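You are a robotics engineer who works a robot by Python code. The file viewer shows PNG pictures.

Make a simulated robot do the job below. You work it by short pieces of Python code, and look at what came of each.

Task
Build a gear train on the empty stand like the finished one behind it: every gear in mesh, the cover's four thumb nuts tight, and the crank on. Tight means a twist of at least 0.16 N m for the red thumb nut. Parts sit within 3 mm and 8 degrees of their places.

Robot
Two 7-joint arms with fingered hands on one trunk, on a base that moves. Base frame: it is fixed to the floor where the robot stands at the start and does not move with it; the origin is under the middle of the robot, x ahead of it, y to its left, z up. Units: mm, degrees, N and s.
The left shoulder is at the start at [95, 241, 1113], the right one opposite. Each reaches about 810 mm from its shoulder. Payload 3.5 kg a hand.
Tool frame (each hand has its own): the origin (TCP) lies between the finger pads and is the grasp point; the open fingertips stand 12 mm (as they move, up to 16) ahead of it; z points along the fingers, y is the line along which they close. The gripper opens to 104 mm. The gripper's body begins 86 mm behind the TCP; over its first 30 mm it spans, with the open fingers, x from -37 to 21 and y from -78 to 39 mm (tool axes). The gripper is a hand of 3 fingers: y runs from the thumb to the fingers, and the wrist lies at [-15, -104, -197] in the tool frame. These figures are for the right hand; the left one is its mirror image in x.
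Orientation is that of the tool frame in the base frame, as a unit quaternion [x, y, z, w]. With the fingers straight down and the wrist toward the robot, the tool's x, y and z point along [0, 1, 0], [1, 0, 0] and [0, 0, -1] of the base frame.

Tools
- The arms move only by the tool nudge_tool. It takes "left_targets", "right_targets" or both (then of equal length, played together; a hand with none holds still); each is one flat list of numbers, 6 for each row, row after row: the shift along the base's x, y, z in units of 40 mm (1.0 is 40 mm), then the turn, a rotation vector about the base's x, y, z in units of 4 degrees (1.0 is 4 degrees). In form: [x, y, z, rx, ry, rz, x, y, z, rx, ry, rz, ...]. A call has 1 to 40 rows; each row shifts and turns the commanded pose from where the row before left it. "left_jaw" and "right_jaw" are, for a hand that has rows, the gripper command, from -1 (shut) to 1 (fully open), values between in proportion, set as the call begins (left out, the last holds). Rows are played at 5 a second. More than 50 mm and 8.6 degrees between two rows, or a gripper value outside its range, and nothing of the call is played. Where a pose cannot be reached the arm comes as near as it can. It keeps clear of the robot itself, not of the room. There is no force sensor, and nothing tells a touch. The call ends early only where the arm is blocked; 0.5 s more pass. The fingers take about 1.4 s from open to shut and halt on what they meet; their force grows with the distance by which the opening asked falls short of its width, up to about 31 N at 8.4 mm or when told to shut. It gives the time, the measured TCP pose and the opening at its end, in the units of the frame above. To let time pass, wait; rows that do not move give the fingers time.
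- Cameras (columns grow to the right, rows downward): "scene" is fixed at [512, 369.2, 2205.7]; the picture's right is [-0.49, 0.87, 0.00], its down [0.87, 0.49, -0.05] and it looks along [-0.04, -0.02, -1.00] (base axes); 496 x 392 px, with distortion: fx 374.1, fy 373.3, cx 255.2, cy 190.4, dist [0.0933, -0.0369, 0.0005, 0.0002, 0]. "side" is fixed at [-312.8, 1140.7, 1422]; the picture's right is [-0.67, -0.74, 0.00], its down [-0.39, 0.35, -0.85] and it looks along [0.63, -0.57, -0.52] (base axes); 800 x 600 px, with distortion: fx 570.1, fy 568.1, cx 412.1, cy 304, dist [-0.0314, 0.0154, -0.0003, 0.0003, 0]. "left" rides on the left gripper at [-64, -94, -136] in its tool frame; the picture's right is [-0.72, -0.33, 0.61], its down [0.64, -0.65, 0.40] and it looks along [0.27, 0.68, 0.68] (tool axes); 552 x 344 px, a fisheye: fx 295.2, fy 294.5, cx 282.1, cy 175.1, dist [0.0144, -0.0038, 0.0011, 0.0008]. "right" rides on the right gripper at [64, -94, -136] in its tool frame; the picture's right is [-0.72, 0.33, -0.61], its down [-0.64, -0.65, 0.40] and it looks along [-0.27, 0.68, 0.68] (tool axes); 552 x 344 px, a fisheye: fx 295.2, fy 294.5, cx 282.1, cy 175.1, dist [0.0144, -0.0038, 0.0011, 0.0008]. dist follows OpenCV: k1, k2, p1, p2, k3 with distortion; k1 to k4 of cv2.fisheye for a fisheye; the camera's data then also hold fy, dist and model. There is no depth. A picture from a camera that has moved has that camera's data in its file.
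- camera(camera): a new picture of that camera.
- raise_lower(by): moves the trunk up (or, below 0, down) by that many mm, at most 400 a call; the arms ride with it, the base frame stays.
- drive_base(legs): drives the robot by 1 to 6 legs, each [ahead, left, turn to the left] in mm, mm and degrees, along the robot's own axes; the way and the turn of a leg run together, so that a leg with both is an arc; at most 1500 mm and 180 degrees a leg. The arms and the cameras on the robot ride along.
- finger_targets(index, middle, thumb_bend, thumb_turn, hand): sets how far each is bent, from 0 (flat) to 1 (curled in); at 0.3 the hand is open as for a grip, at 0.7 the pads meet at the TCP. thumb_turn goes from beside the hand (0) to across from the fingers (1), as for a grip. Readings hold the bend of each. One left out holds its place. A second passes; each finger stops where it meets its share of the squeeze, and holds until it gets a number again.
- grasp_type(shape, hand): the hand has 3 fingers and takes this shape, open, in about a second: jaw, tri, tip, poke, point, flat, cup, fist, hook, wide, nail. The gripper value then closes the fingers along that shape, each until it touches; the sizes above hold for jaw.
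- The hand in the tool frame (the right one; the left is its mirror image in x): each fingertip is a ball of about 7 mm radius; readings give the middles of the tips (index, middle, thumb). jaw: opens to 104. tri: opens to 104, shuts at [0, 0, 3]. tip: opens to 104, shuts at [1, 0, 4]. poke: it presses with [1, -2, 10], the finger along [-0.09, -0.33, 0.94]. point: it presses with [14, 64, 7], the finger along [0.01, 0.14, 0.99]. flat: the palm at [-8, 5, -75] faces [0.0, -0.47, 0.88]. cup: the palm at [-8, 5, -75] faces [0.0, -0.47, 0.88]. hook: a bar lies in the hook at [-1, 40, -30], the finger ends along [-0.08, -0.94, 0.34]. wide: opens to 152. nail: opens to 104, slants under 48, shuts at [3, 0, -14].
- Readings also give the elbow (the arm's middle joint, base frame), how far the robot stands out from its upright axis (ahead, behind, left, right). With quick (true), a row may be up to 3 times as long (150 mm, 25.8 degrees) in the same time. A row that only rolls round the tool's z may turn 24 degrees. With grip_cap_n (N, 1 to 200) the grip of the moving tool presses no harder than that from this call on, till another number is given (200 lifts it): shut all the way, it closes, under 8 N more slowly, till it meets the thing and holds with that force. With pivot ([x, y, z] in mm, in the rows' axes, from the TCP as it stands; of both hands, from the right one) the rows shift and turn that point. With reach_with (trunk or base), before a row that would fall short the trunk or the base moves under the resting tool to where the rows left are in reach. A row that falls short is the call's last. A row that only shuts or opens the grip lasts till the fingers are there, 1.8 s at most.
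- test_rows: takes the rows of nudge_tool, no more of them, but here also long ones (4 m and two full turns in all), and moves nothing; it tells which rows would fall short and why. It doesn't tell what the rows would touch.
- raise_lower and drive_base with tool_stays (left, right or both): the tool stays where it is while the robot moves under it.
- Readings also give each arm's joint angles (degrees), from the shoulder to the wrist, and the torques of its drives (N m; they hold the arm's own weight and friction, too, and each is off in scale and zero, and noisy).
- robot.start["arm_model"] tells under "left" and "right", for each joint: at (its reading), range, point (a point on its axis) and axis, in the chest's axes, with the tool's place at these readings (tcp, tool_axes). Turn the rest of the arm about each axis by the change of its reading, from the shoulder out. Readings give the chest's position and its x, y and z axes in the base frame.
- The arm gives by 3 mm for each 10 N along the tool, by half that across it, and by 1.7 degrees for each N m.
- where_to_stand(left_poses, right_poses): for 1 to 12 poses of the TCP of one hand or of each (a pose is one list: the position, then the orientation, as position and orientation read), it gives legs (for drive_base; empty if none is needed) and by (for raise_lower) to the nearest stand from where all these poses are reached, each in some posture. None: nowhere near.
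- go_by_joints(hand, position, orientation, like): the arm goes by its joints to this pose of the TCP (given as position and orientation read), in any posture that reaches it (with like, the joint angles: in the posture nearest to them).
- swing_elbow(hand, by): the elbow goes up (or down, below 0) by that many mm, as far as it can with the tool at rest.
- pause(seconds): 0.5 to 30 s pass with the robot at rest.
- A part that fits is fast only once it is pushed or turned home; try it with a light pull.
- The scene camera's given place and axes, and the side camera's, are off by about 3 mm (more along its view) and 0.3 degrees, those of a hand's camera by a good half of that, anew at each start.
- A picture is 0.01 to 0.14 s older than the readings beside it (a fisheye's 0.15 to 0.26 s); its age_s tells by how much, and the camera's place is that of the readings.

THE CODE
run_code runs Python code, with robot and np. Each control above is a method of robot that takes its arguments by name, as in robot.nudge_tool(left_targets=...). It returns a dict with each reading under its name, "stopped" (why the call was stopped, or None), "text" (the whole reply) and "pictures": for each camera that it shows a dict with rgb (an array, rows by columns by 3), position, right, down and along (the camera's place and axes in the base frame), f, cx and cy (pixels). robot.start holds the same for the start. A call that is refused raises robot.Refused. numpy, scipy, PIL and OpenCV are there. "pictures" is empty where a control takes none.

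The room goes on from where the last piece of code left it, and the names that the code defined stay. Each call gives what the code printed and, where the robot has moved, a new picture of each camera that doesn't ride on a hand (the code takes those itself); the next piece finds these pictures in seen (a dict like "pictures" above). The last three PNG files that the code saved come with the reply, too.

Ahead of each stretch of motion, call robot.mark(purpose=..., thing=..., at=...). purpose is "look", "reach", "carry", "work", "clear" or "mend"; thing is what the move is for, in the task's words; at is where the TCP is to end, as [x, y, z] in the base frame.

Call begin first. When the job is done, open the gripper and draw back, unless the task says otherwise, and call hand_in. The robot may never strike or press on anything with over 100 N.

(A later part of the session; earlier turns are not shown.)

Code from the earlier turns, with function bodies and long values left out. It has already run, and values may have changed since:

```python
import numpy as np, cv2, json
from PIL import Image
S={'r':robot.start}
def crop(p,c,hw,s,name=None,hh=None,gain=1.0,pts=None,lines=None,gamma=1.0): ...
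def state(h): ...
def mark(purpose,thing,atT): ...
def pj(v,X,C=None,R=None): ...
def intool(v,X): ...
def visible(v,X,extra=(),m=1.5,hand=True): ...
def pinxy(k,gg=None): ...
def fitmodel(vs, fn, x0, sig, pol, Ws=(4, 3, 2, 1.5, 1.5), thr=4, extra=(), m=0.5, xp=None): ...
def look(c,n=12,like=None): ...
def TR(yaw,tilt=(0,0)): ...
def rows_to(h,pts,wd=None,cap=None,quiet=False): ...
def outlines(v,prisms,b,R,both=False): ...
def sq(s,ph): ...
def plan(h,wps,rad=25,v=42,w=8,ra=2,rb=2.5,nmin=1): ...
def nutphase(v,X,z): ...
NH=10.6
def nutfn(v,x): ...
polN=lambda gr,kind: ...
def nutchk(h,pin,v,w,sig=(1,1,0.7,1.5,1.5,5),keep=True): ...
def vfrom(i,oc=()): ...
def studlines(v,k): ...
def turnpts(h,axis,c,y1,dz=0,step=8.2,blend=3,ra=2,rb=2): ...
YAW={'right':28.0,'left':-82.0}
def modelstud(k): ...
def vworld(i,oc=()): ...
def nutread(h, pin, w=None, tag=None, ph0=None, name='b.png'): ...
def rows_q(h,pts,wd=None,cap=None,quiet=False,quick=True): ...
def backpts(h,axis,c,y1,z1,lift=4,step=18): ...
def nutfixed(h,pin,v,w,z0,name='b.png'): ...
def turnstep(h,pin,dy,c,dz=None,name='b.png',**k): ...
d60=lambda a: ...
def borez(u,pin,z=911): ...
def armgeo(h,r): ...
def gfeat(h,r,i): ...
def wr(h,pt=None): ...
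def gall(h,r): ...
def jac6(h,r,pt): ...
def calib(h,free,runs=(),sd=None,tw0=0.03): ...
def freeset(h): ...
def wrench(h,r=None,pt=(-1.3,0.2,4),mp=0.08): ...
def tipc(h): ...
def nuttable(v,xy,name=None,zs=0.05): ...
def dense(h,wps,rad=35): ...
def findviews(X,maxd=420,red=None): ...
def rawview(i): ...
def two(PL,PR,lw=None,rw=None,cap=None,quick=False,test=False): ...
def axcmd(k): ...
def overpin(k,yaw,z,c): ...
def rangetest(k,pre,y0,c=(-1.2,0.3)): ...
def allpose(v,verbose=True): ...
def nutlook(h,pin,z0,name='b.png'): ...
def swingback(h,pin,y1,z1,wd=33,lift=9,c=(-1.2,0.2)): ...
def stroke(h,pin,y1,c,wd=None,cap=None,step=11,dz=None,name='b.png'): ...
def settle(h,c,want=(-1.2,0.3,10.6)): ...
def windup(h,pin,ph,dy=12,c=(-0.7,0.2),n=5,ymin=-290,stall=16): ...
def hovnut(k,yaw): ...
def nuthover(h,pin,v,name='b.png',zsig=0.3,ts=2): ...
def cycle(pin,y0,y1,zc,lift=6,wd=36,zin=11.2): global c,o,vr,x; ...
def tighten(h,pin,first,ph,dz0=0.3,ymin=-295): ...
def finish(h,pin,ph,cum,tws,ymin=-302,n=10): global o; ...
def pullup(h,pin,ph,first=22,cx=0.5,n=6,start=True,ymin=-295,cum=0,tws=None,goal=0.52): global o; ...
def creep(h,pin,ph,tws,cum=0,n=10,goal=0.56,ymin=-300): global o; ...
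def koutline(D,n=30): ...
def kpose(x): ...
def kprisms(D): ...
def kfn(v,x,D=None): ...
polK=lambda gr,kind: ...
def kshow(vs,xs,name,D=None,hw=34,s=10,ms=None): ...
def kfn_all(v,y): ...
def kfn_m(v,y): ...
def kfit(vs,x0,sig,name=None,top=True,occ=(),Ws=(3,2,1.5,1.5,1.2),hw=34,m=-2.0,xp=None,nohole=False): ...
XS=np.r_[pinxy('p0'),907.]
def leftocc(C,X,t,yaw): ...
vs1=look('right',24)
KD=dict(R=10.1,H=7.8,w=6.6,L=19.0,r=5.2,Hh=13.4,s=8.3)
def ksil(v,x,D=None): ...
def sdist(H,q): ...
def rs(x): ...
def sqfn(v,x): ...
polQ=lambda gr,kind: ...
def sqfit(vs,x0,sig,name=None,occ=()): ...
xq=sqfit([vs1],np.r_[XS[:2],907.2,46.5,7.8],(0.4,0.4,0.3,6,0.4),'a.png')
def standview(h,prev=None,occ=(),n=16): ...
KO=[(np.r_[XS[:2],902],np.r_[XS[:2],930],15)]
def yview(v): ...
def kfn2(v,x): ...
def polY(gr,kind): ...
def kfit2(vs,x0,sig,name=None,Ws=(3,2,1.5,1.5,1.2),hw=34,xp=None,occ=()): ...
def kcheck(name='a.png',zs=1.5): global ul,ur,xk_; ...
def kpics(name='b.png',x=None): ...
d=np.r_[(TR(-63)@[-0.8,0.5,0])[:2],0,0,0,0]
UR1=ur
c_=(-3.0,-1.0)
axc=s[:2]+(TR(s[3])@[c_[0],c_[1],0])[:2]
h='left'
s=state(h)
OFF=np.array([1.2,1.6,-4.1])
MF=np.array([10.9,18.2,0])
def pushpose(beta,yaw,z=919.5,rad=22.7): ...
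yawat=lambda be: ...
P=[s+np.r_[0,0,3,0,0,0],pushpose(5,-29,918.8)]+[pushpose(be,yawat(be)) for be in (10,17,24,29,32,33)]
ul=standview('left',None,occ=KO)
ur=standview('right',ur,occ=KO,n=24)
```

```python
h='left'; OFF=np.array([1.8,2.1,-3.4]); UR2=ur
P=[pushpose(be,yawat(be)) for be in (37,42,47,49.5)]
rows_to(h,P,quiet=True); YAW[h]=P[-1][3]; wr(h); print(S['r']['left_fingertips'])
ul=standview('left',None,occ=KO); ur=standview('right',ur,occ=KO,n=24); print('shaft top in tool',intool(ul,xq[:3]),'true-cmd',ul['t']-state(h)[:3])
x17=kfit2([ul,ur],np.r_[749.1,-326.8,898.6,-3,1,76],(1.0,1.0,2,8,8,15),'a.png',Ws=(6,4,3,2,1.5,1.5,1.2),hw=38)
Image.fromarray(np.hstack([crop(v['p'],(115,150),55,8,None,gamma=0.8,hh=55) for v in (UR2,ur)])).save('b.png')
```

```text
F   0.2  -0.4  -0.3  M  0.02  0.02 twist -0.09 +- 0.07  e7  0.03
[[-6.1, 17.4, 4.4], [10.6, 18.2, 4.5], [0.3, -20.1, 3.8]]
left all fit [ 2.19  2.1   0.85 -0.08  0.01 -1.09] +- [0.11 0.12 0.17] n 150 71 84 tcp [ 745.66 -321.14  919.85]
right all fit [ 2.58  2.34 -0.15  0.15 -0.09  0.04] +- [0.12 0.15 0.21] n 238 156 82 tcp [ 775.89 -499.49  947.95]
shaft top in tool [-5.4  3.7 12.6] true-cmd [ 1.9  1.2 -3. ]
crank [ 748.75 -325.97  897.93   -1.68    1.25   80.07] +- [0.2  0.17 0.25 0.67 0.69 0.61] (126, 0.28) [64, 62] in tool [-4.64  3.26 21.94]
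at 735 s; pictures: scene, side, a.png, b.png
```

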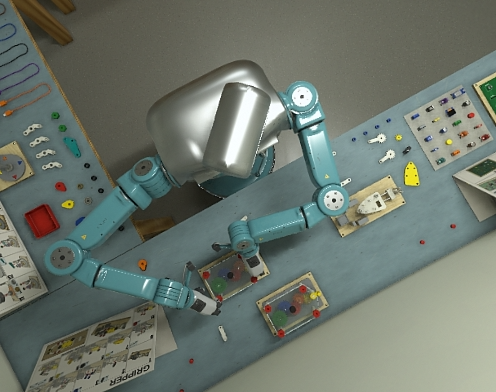

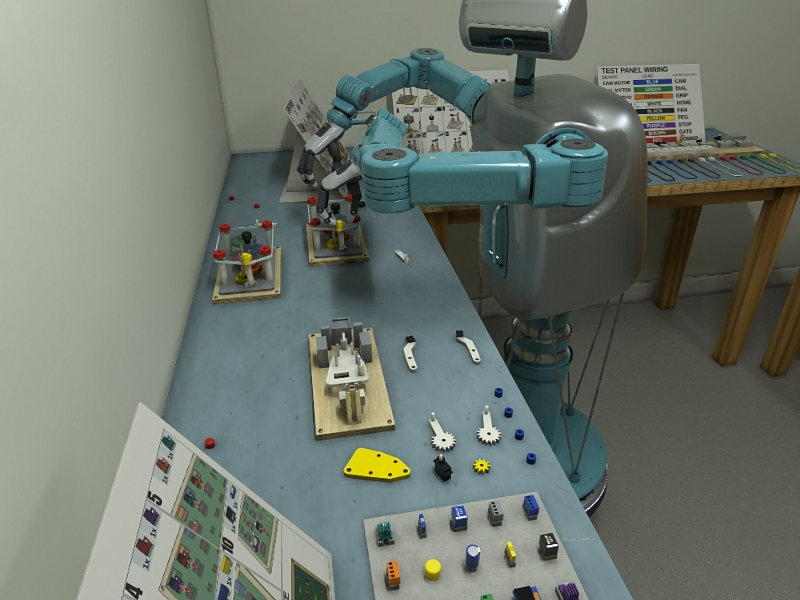

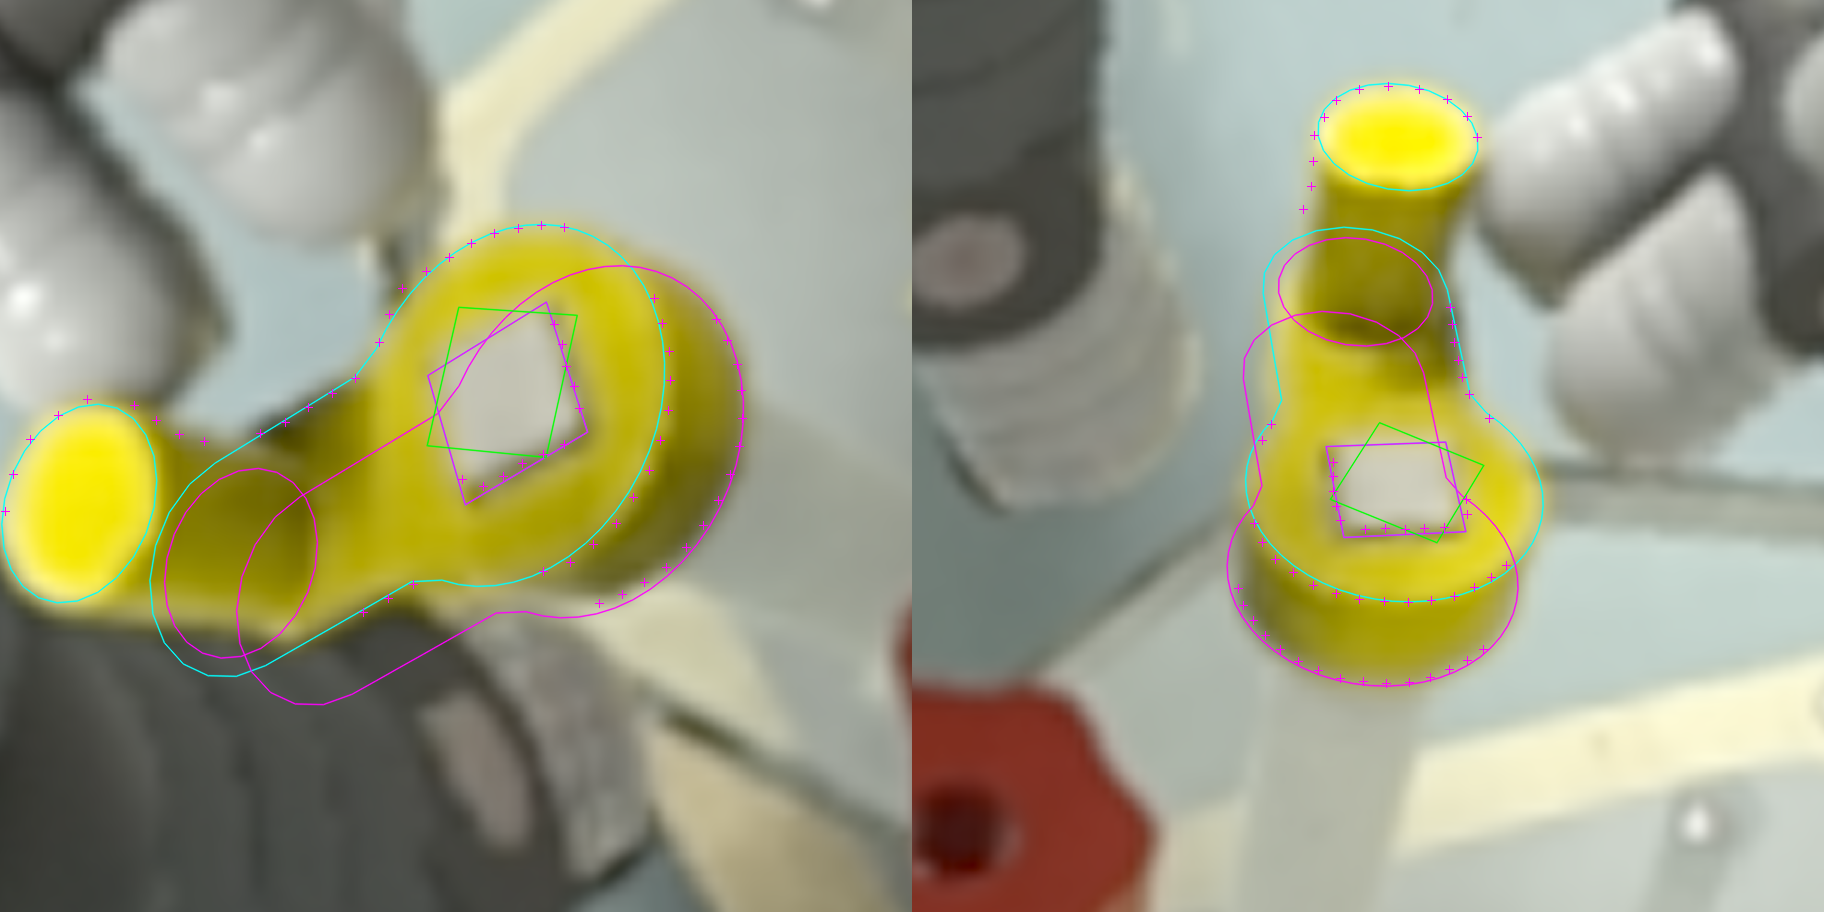

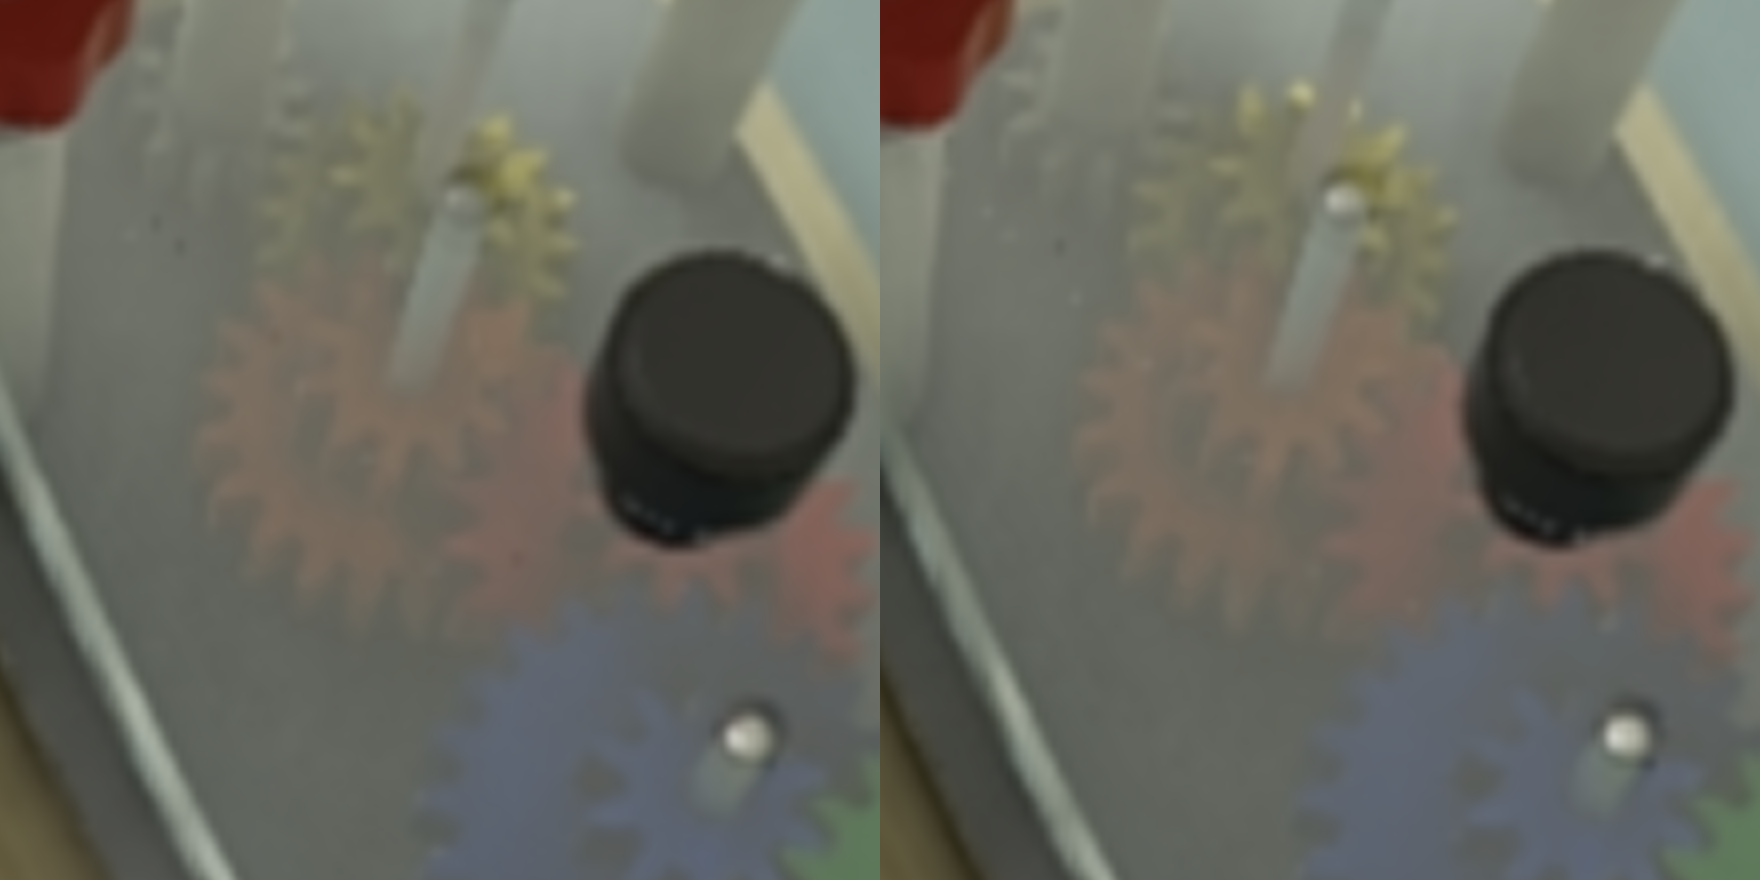

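```python
h='left'; UR3=ur
P=[pushpose(be,yawat(be)) for be in (53,57.5,60,60.6)]
rows_to(h,P,quiet=True); YAW[h]=P[-1][3]; wr(h)
ul=standview('left',None,occ=KO); ur=standview('right',ur,occ=KO,n=24); print('shaft top in tool',intool(ul,xq[:3]),'true-cmd',ul['t']-state(h)[:3])
x18=kfit2([ul,ur],np.r_[749,-326.3,898.2,-2,1,90],(1.0,1.0,2,8,8,15),'a.png',Ws=(5,4,3,2,1.5,1.5,1.2),hw=38)
x18b=kfit([ul,ur],x18,(1,1,2,8,8,15),None,top=True,nohole=True)
Image.fromarray(np.hstack([crop(v['p'],(115,150),55,8,None,gamma=0.8,hh=55) for v in (UR2,ur)])).save('b.png')
```

```text
F   0.1  -0.3  -0.1  M  0.02  0.03 twist -0.11 +- 0.07  e7  0.05
left all fit [ 0.67  1.61  0.14  0.07  0.01 -0.81] +- [0.1  0.11 0.16] n 146 84 80 tcp [ 743.52 -320.84  918.94]
right all fit [ 3.03  2.45 -1.1   0.07 -0.1  -0.07] +- [0.13 0.16 0.22] n 234 162 79 tcp [ 776.07 -499.32  947.4 ]
shaft top in tool [-6.4  5.  11.6] true-cmd [ 1.8  1.1 -4. ]
crank [ 749.22 -325.58  896.63   -0.02    1.08   91.53] +- [0.18 0.21 0.27 0.7  0.62 0.67] (144, 0.31) [70, 74] in tool [-5.25  5.24 22.31]
crank [ 748.51 -326.14  897.28   -0.14    1.89   92.1 ] +- [0.18 0.25 0.28 0.68 0.58 0.68] (125, 0.19) [61, 64] in tool [-5.75  4.47 21.66]
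at 736 s; pictures: scene, side, a.png, b.png
```

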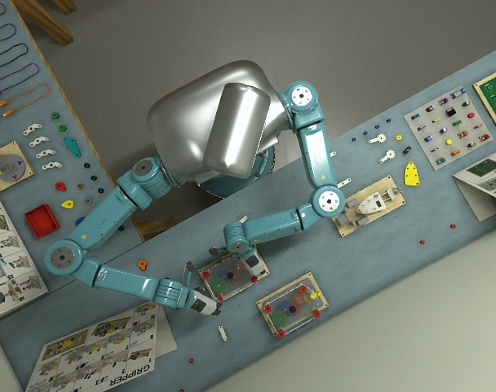

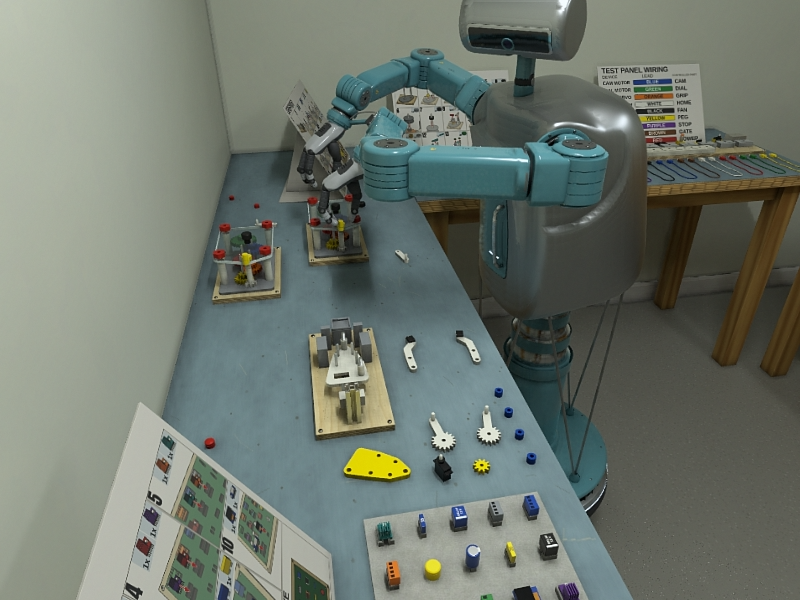

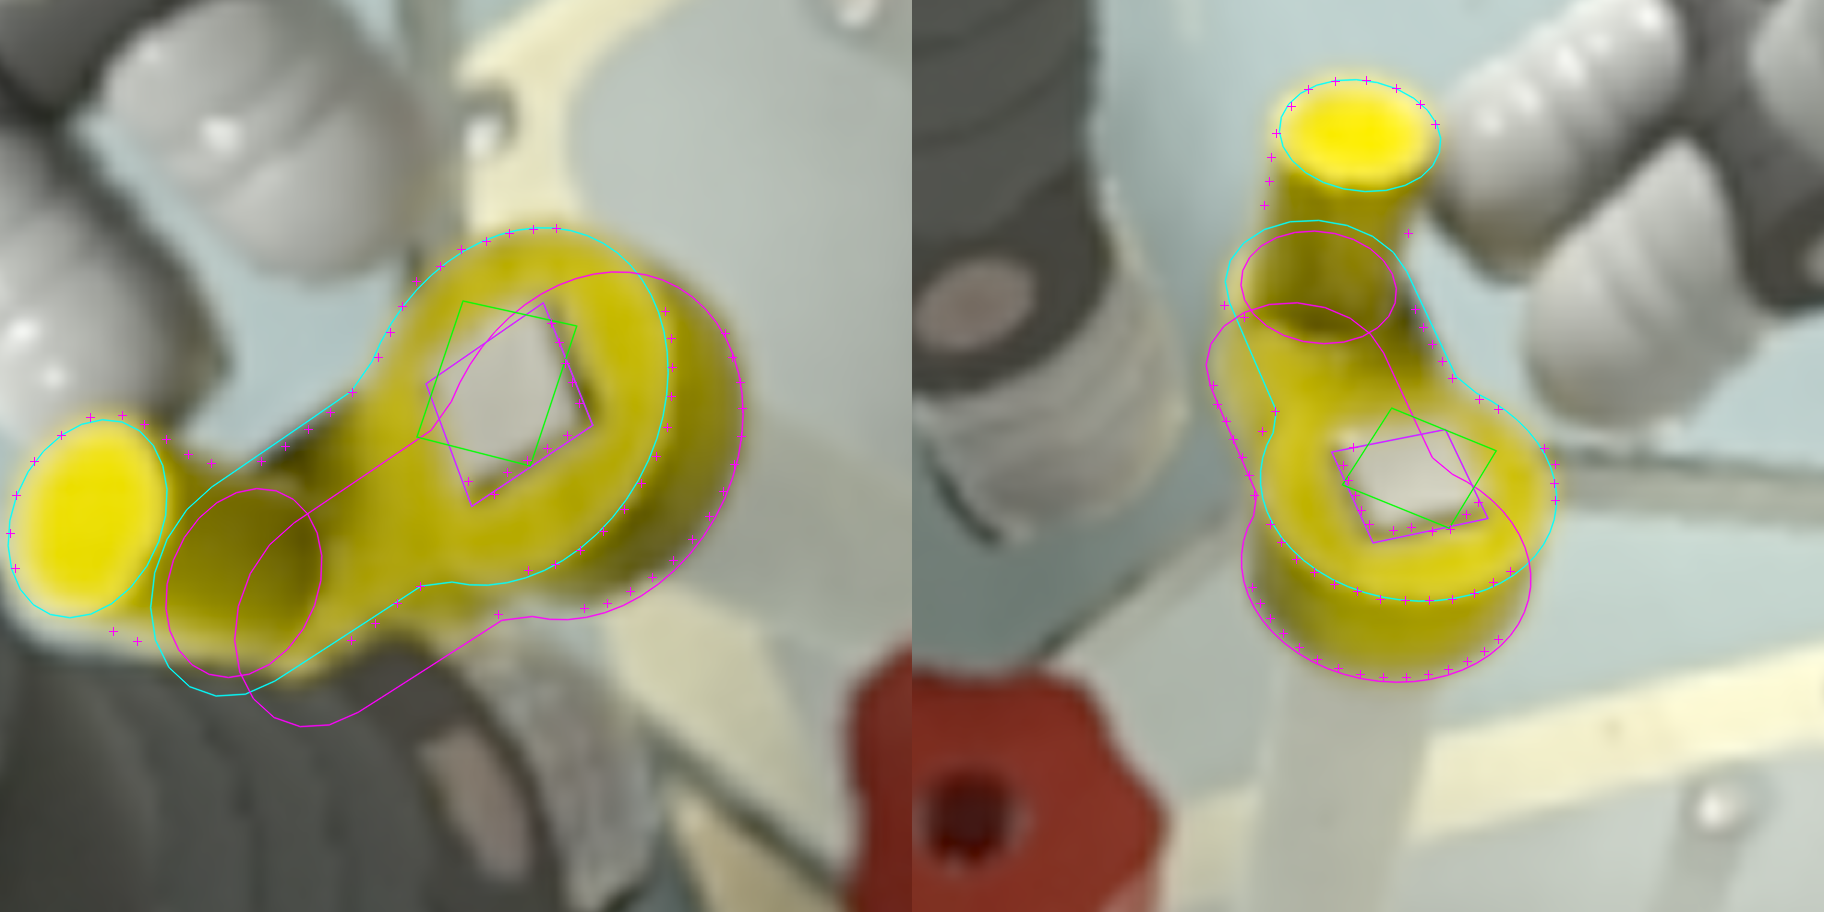

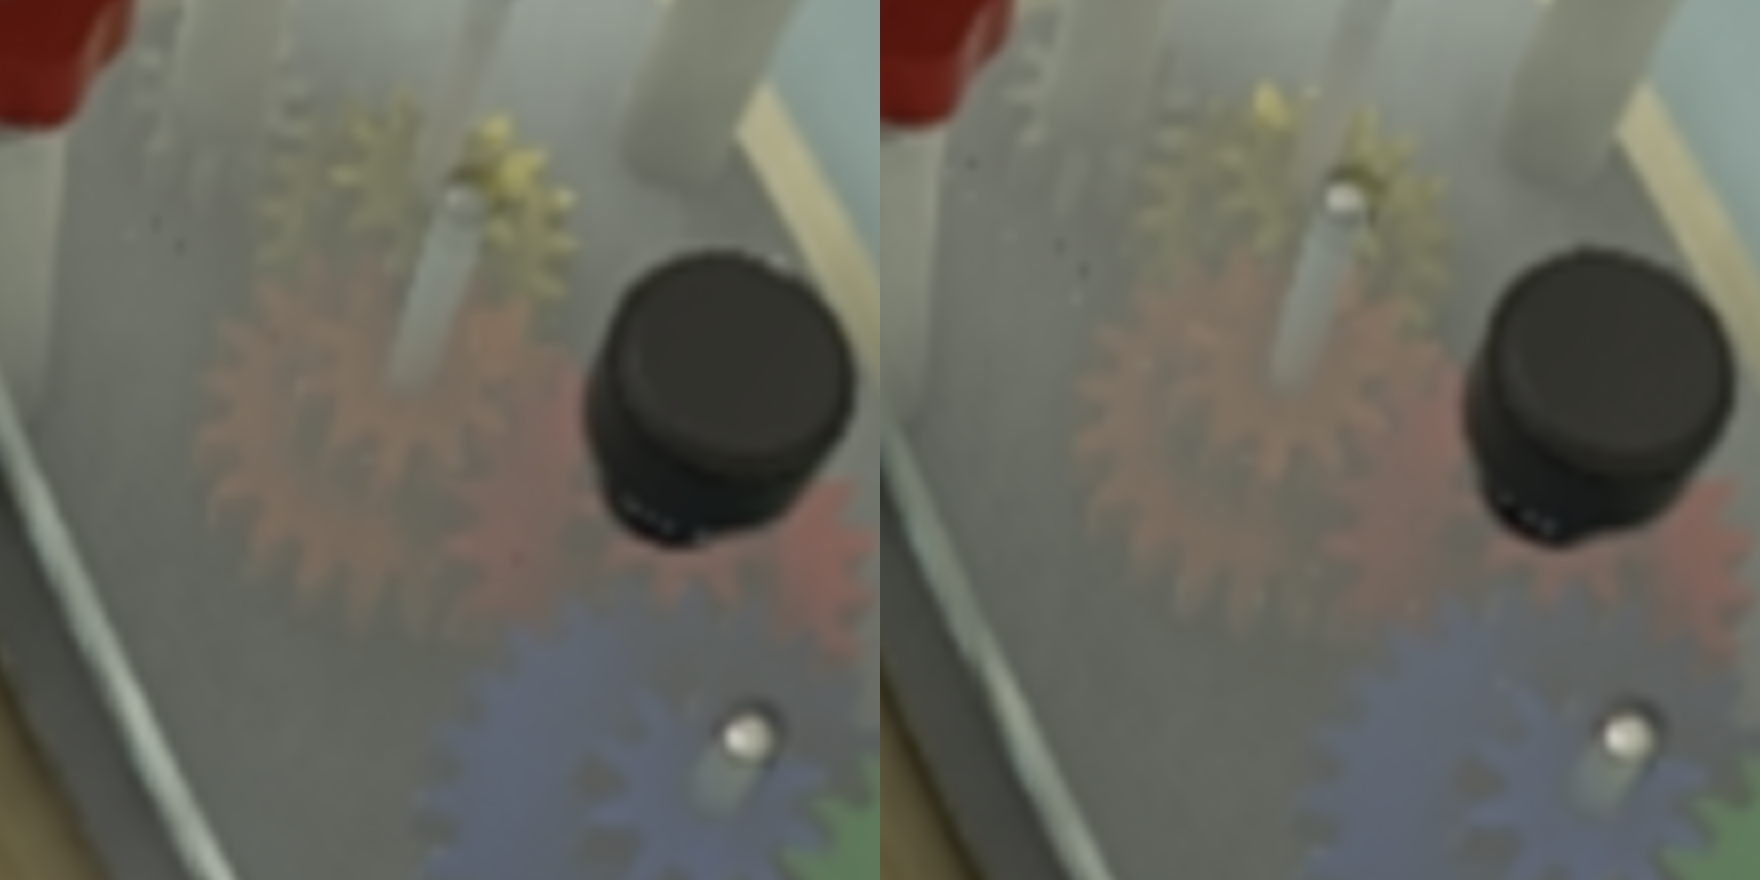

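```python
s=state('left'); s[3]=YAW['left']; UL4=ul; UR4=ur
PL=plan('left',[(s[0]+2,s[1],s[2]+42,s[3]),(705,-200,995,-35)],rad=18,v=24,w=6,ra=3,rb=3.5)
PR=plan('right',[(745,-560,995,15)],v=24,ra=3,rb=3.5,nmin=len(PL))
print(len(PL),np.round(PL[:4],1),two(PL,PR,test=True)[1][:30])
mark('clear','crank',PL[-1])
r=two(PL,PR,lw=42); YAW['left']=-35; YAW['right']=15
ul=standview('left',None,occ=KO,n=24); ur=standview('right',None,occ=KO,n=24)
Image.fromarray(np.clip(ul['p']['img'],0,255).astype(np.uint8)).resize((1380,860),Image.LANCZOS).save('a.png')
Image.fromarray(np.clip(ur['p']['img'],0,255).astype(np.uint8)).resize((1380,860),Image.LANCZOS).save('b.png')
```

```text
12 [[ 742.  -322.   928.7    6.7    0.     0. ]
 [ 742.6 -322.   941.8    6.7    0.     0. ]
 [ 742.1 -317.8  961.4    5.2    0.     0. ]
 [ 737.4 -302.1  969.8   -0.1    0.     0. ]] every row is in reach
left fin
left T [ 705.8 -201.   992.5] yaw -35.0 tilt [-0.1  0.1] w 42.7 elb [ 650.6  146.5 1150.2] q [107  29 -80 128  68 -81  66]
right T [ 746.3 -560.7 1003.2] yaw 15.6 tilt [-0.  -0.3] w 40.4 elb [ 419.2 -752.4 1144.7] q [ 144   85 -118  124  -94   66 -155]
t 738.8 base T [ 279.8 -208.9] 57.7 chest [ 353.5 -211.3 1125.2] stopped None
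left all fit [ 0.98  3.39 -1.79 -0.03 -0.15 -0.17] +- [0.3  0.23 0.47] n 279 80 100 tcp [ 706.77 -197.56  990.71]
right all fit [ 1.67  3.23 -0.55  0.11 -0.08  0.09] +- [0.2  0.23 0.34] n 274 198 100 tcp [ 747.95 -557.46 1002.65]
at 739 s; pictures: scene, side, a.png, b.png
```

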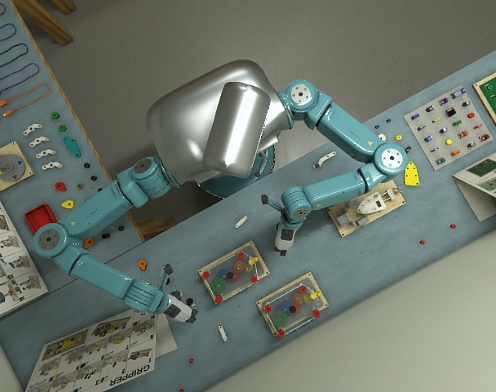

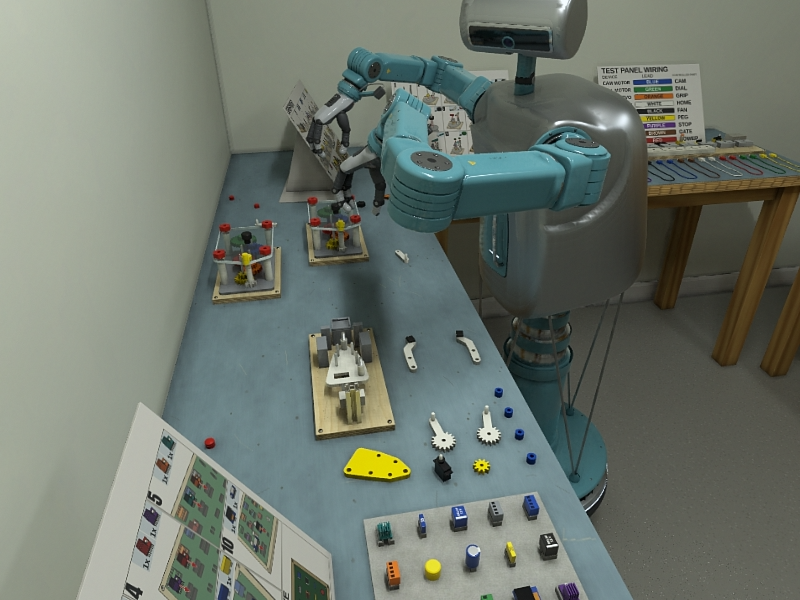

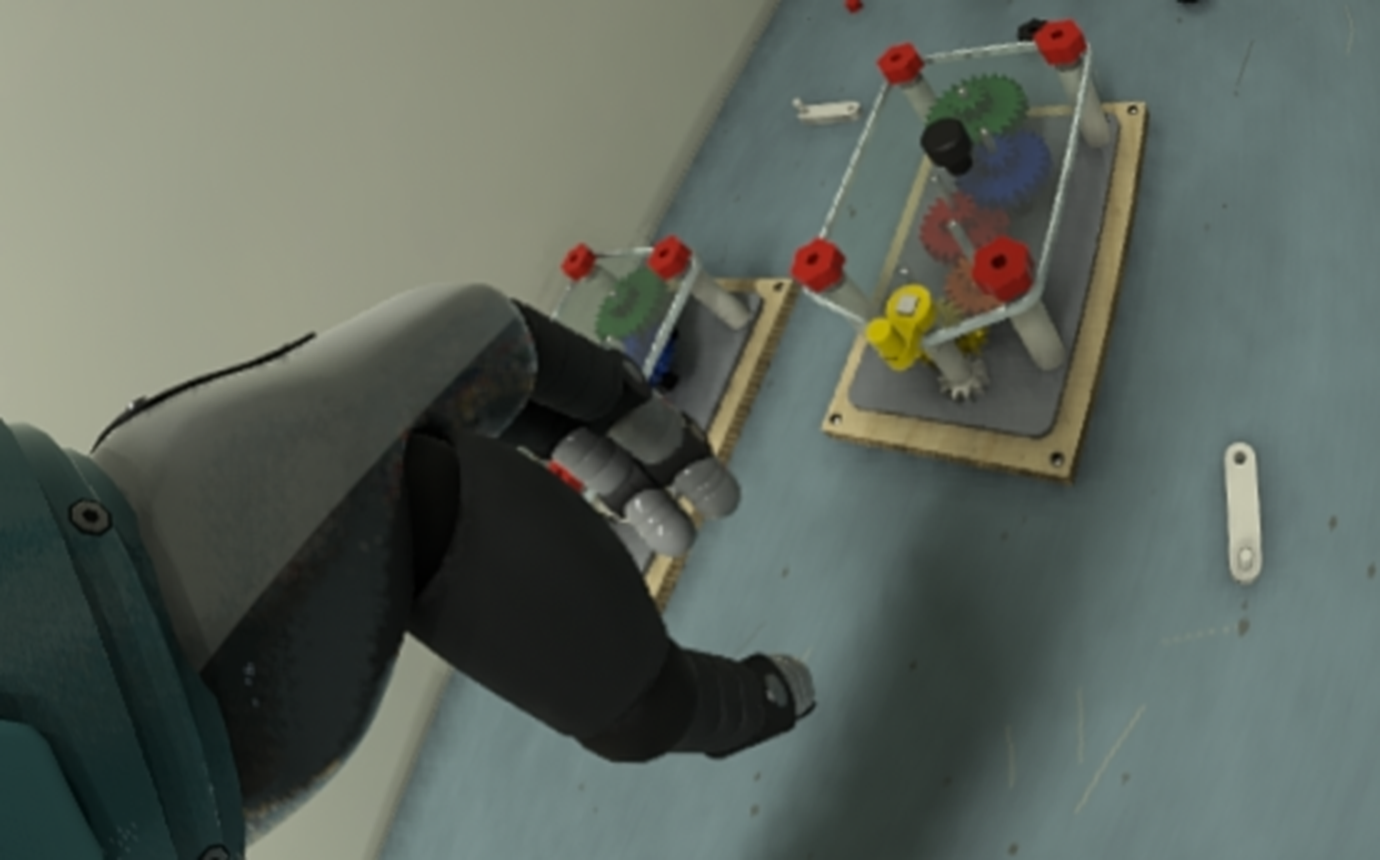

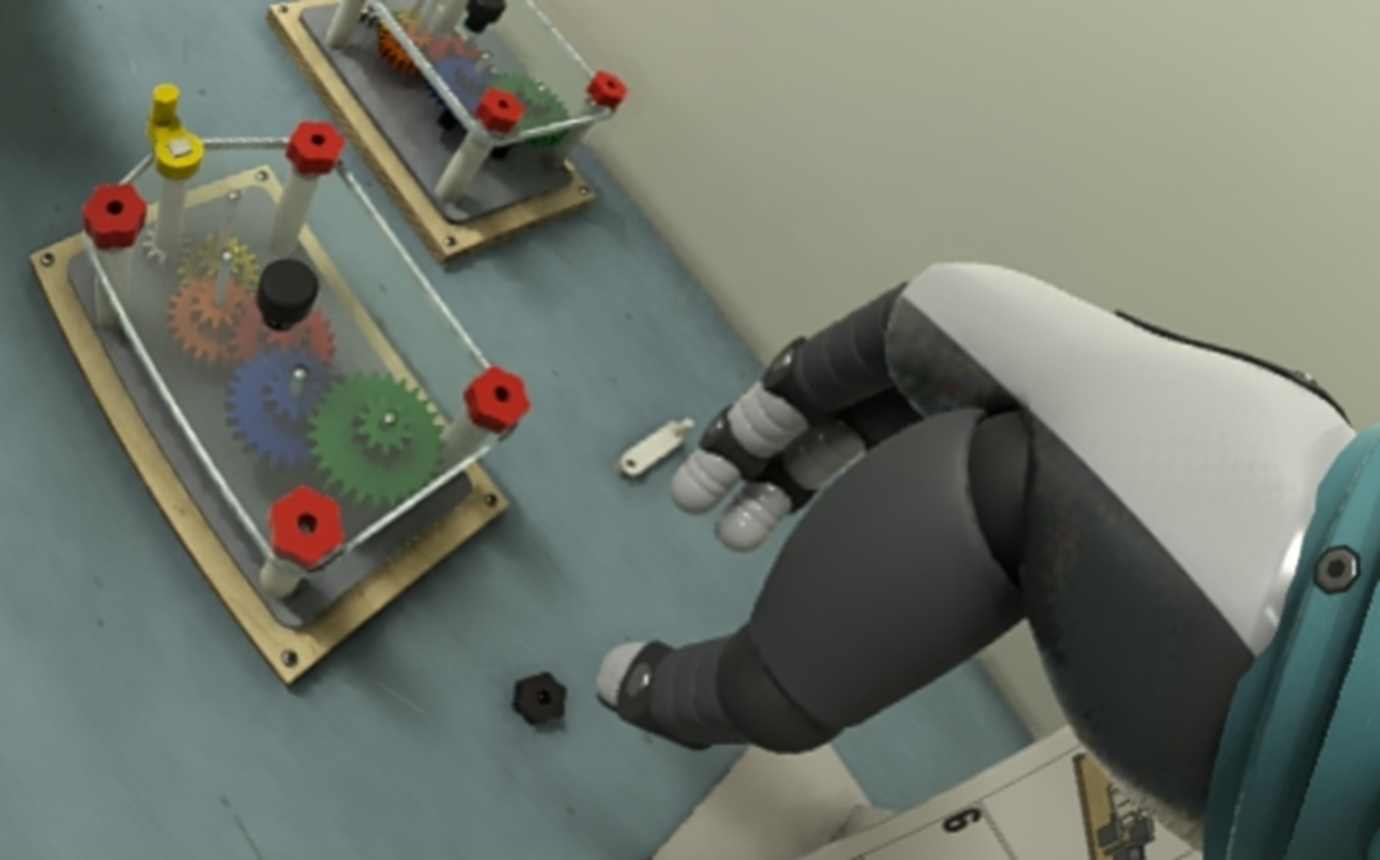

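```python
xf=kfit2([ul,ur],np.r_[749,-326.3,897.8,-1,1,91],(1.0,1.0,2,8,8,15),None,Ws=(3,2,1.5,1.5,1.2))
xf2=kfit([ul,ur],xf,(1,1,2,8,8,15),None,top=False,nohole=True)
def sqfit2(vs,x0):
    x,sd,ms,q=fitmodel(vs,sqfn,x0,(1,1,2,6,0.2),lambda gr,kind:-gr[...,2],Ws=(2,1.5,1.2,1.2),thr=6,m=-1)
    with np.printoptions(precision=2): print('shaft top',x,'+-',sd,q)
    return x
xs_=sqfit2([ul,ur],np.r_[749,-326.5,907.2,0,7.8]); xs2=sqfit2([UL4,UR4],np.r_[749,-326.5,907.2,0,7.8])
b,R=kpose(xf2)
Image.fromarray(np.hstack([crop(v['p'],pj(v,b+R@[5,0,8])[0],26,16,None,lines=outlines(v,kprisms(KD),b,R,True)+[(l,(0,255,0)) for l in outlines(v,[(sq(7.8,xs_[3]),0,0)],xs_[:3],np.eye(3))],gamma=0.85) for v in (ul,ur)])).save('a.png')
sc=look('scene',16); sv=look('side',16)
st=robot.start['pictures']; print(st.keys())
A=cv2.resize(st['scene']['rgb'],None,fx=2,fy=2,interpolation=cv2.INTER_CUBIC); B=cv2.resize(np.clip(sc['p']['img'],0,255).astype(np.uint8),None,fx=2,fy=2,interpolation=cv2.INTER_CUBIC)
Image.fromarray(np.hstack([A,B])).save('b.png')
crop(sv['p'],(292,250),90,9,'c.png',hh=58)
```

```text
crank [ 748.92 -327.29  898.89   -1.45   -2.99   91.5 ] +- [0.16 0.15 0.14 0.56 0.68 0.57] (157, 0.22) [80, 77] in tool [-81.7  108.94  92.16]
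crank [ 748.79 -326.86  898.32   -1.22   -1.4    91.29] +- [0.13 0.13 0.11 0.46 0.57 0.53] (168, 0.2) [79, 89] in tool [-81.42 108.58  92.73]
shaft top [ 748.5  -326.8   907.5    -0.97    7.87] +- [0.12 0.1  0.14 2.42 0.11] (56, 0.07)
shaft top [ 748.75 -326.54  906.98   -0.98    7.87] +- [0.2  0.21 0.34 1.74 0.09] (56, 0.05)
dict_keys(['scene', 'right', 'left', 'side'])
c.png origin (202, 192) scale 9
at 739 s; pictures: a.png, b.png, c.png
```

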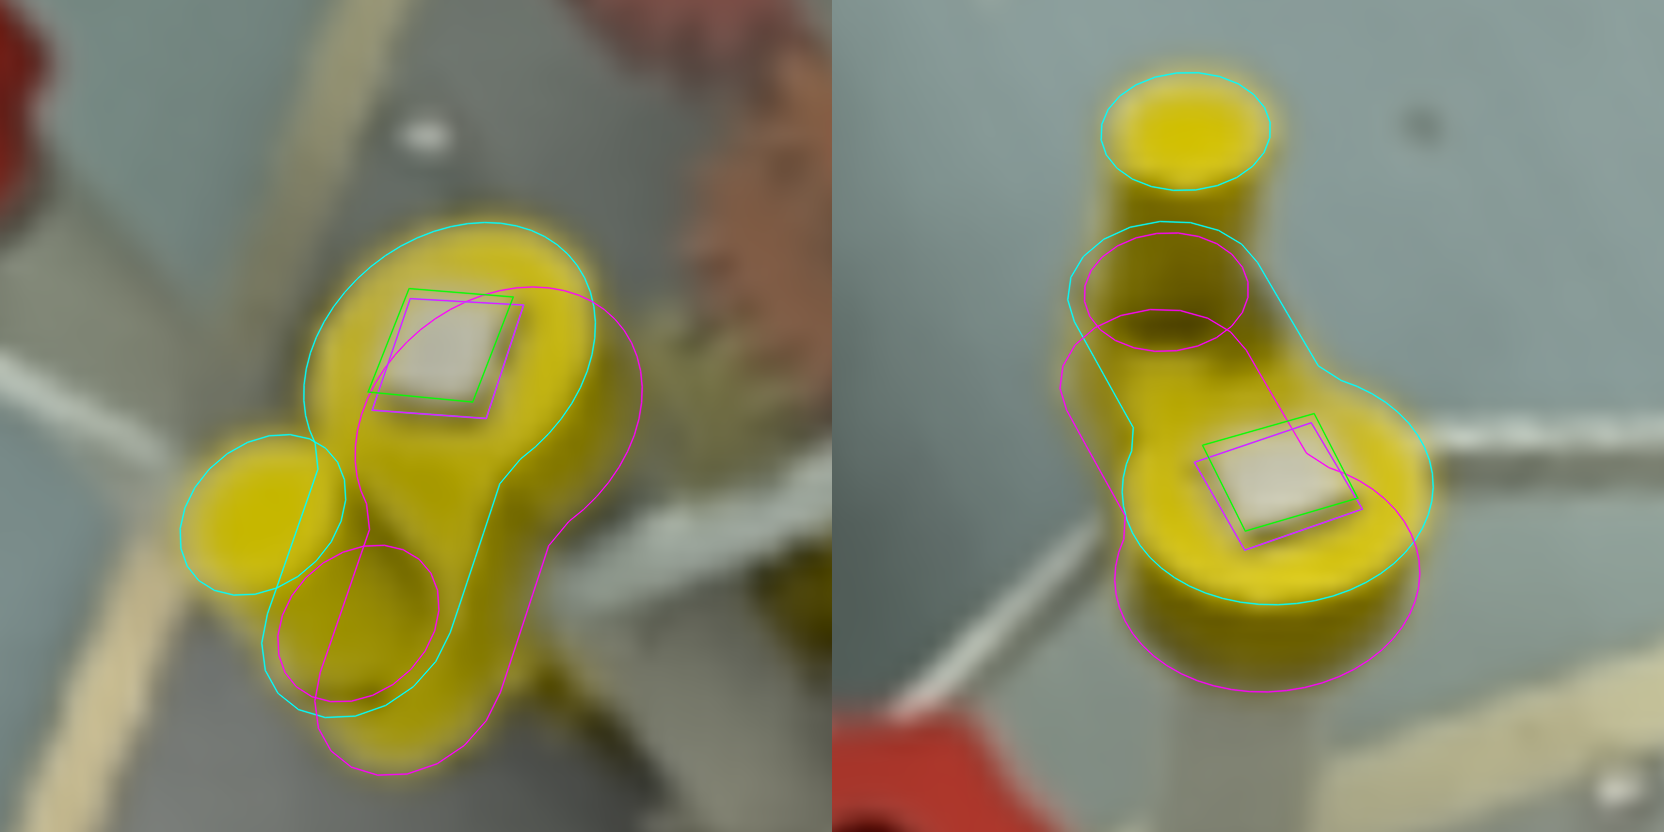

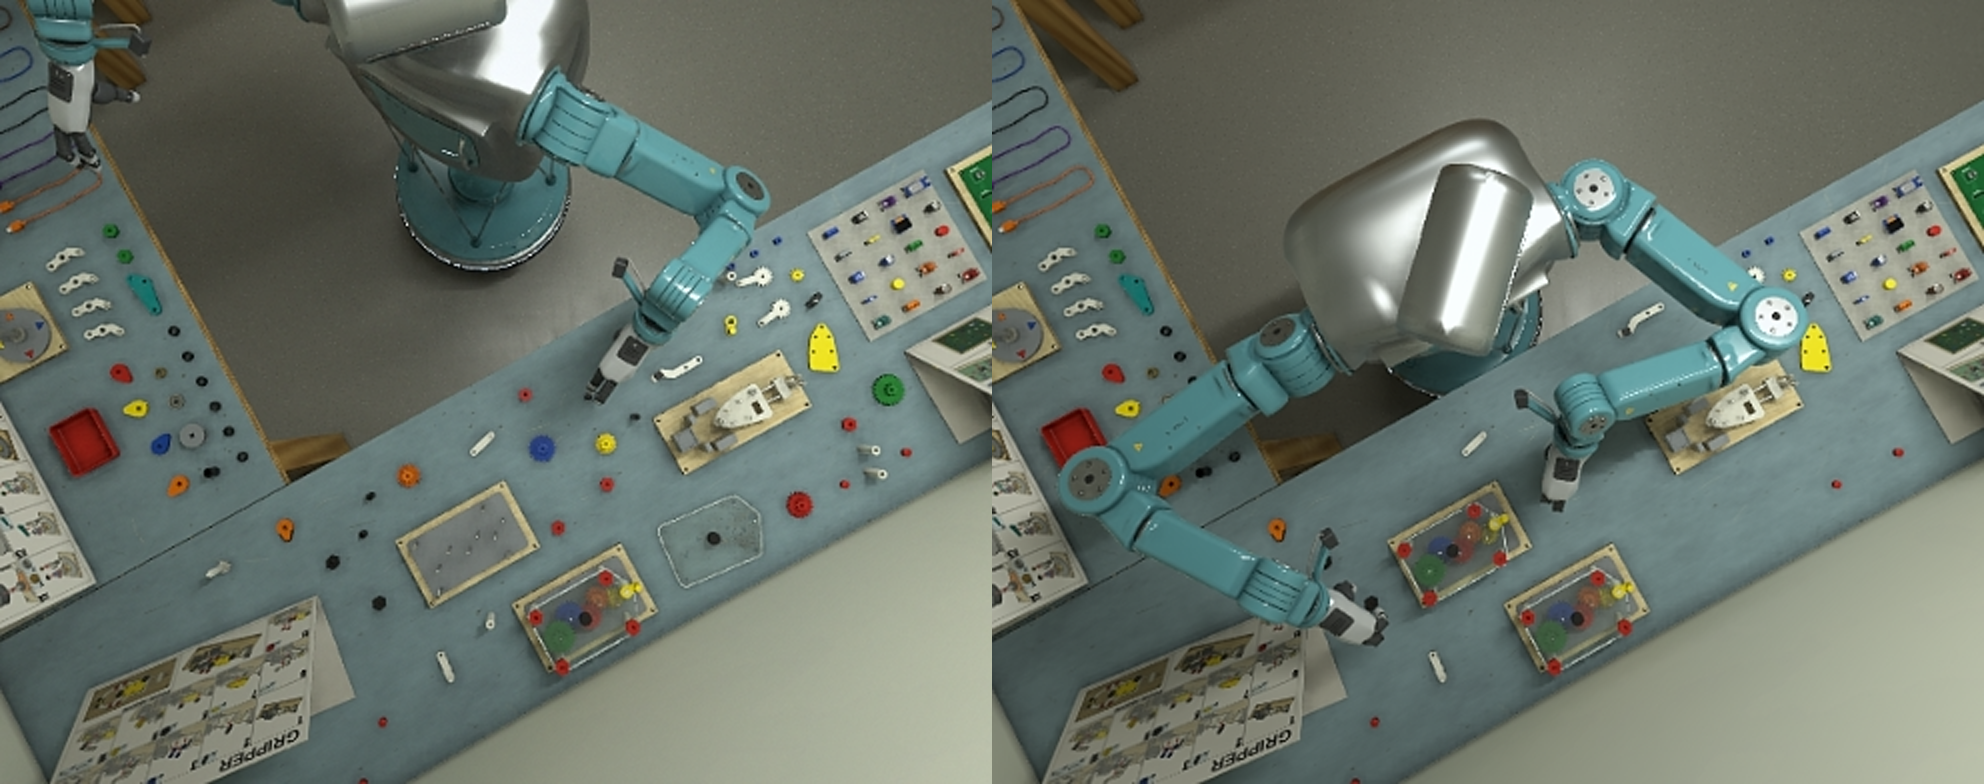

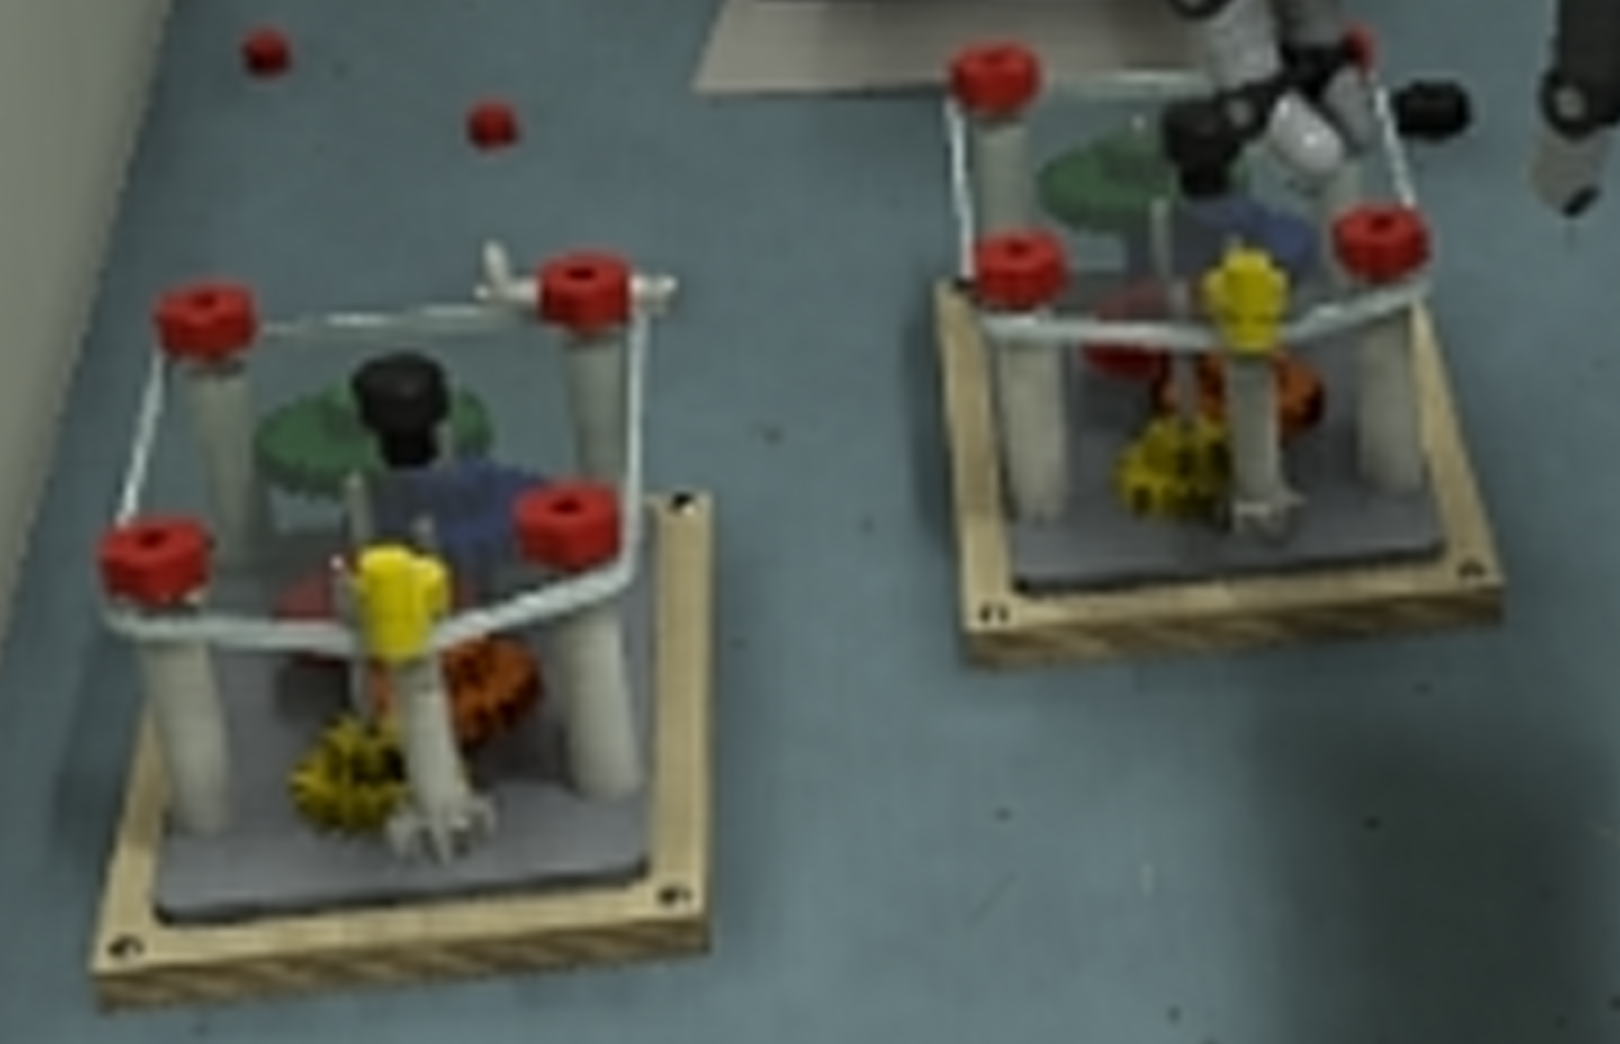

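```python
for k in ['s1','s2','s3','s4']:
    out=[]
    for tag,vs_ in (('before crank',[vs1]),('now',[ur]),('now, both',[ul,ur])):
        X=np.r_[pinxy(k),899.3]; ph=nutphase(vs_[-1],X,899.3+NH)
        x,sd,ms,q=fitmodel(vs_,nutfn,np.r_[X,0,0,ph],(0.3,0.3,2,0.3,0.3,10),polN,m=0,Ws=(3,2,1.5,1.5),thr=6); out.append('%s: z %.1f phase %.1f (n %d)'%(tag,x[2],x[5]%60,q[0]))
    print(k,' | '.join(out))
for k in ['s1','s2','s3','s4']:
    X=np.r_[modelstud(k),899.3]; vs_=[v for v in (ul,ur) if visible(v,X[None]+[0,0,6],m=8)[0]]
    if vs_:
        ph=nutphase(vs_[-1],X,899.3+NH); x,sd,ms,q=fitmodel(vs_,nutfn,np.r_[X,0,0,ph],(0.3,0.3,2,0.3,0.3,10),polN,m=0,Ws=(3,2,1.5,1.5),thr=6); print('model',k,'z %.1f'%x[2],len(vs_),q)
Image.fromarray(np.hstack([crop(ur['p'],(118,145),75,6,None,gamma=0.8,hh=75),crop(ul['p'],(392,90),75,6,None,gamma=0.8,hh=75)])).save('a.png')
print(S['r']['left_grip_width'],S['r']['right_grip_width'])
```

```text
s1 before crank: z 899.1 phase 39.5 (n 121) | now: z 899.4 phase 41.1 (n 121) | now, both: z 899.3 phase 40.6 (n 244)
s2 before crank: z 899.5 phase 37.8 (n 121) | now: z 899.5 phase 39.2 (n 120) | now, both: z 899.3 phase 38.8 (n 244)
s3 before crank: z 899.7 phase 5.4 (n 120) | now: z 899.7 phase 7.0 (n 120) | now, both: z 899.4 phase 7.1 (n 233)
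s4 before crank: z 898.6 phase 1.8 (n 96) | now: z 898.6 phase 1.5 (n 108) | now, both: z 899.3 phase 1.1 (n 228)
model s3 z 900.2 2 (244, 0.22)
model s4 z 900.1 2 (242, 0.22)
42.7 40.4
at 739 s; pictures: a.png
```

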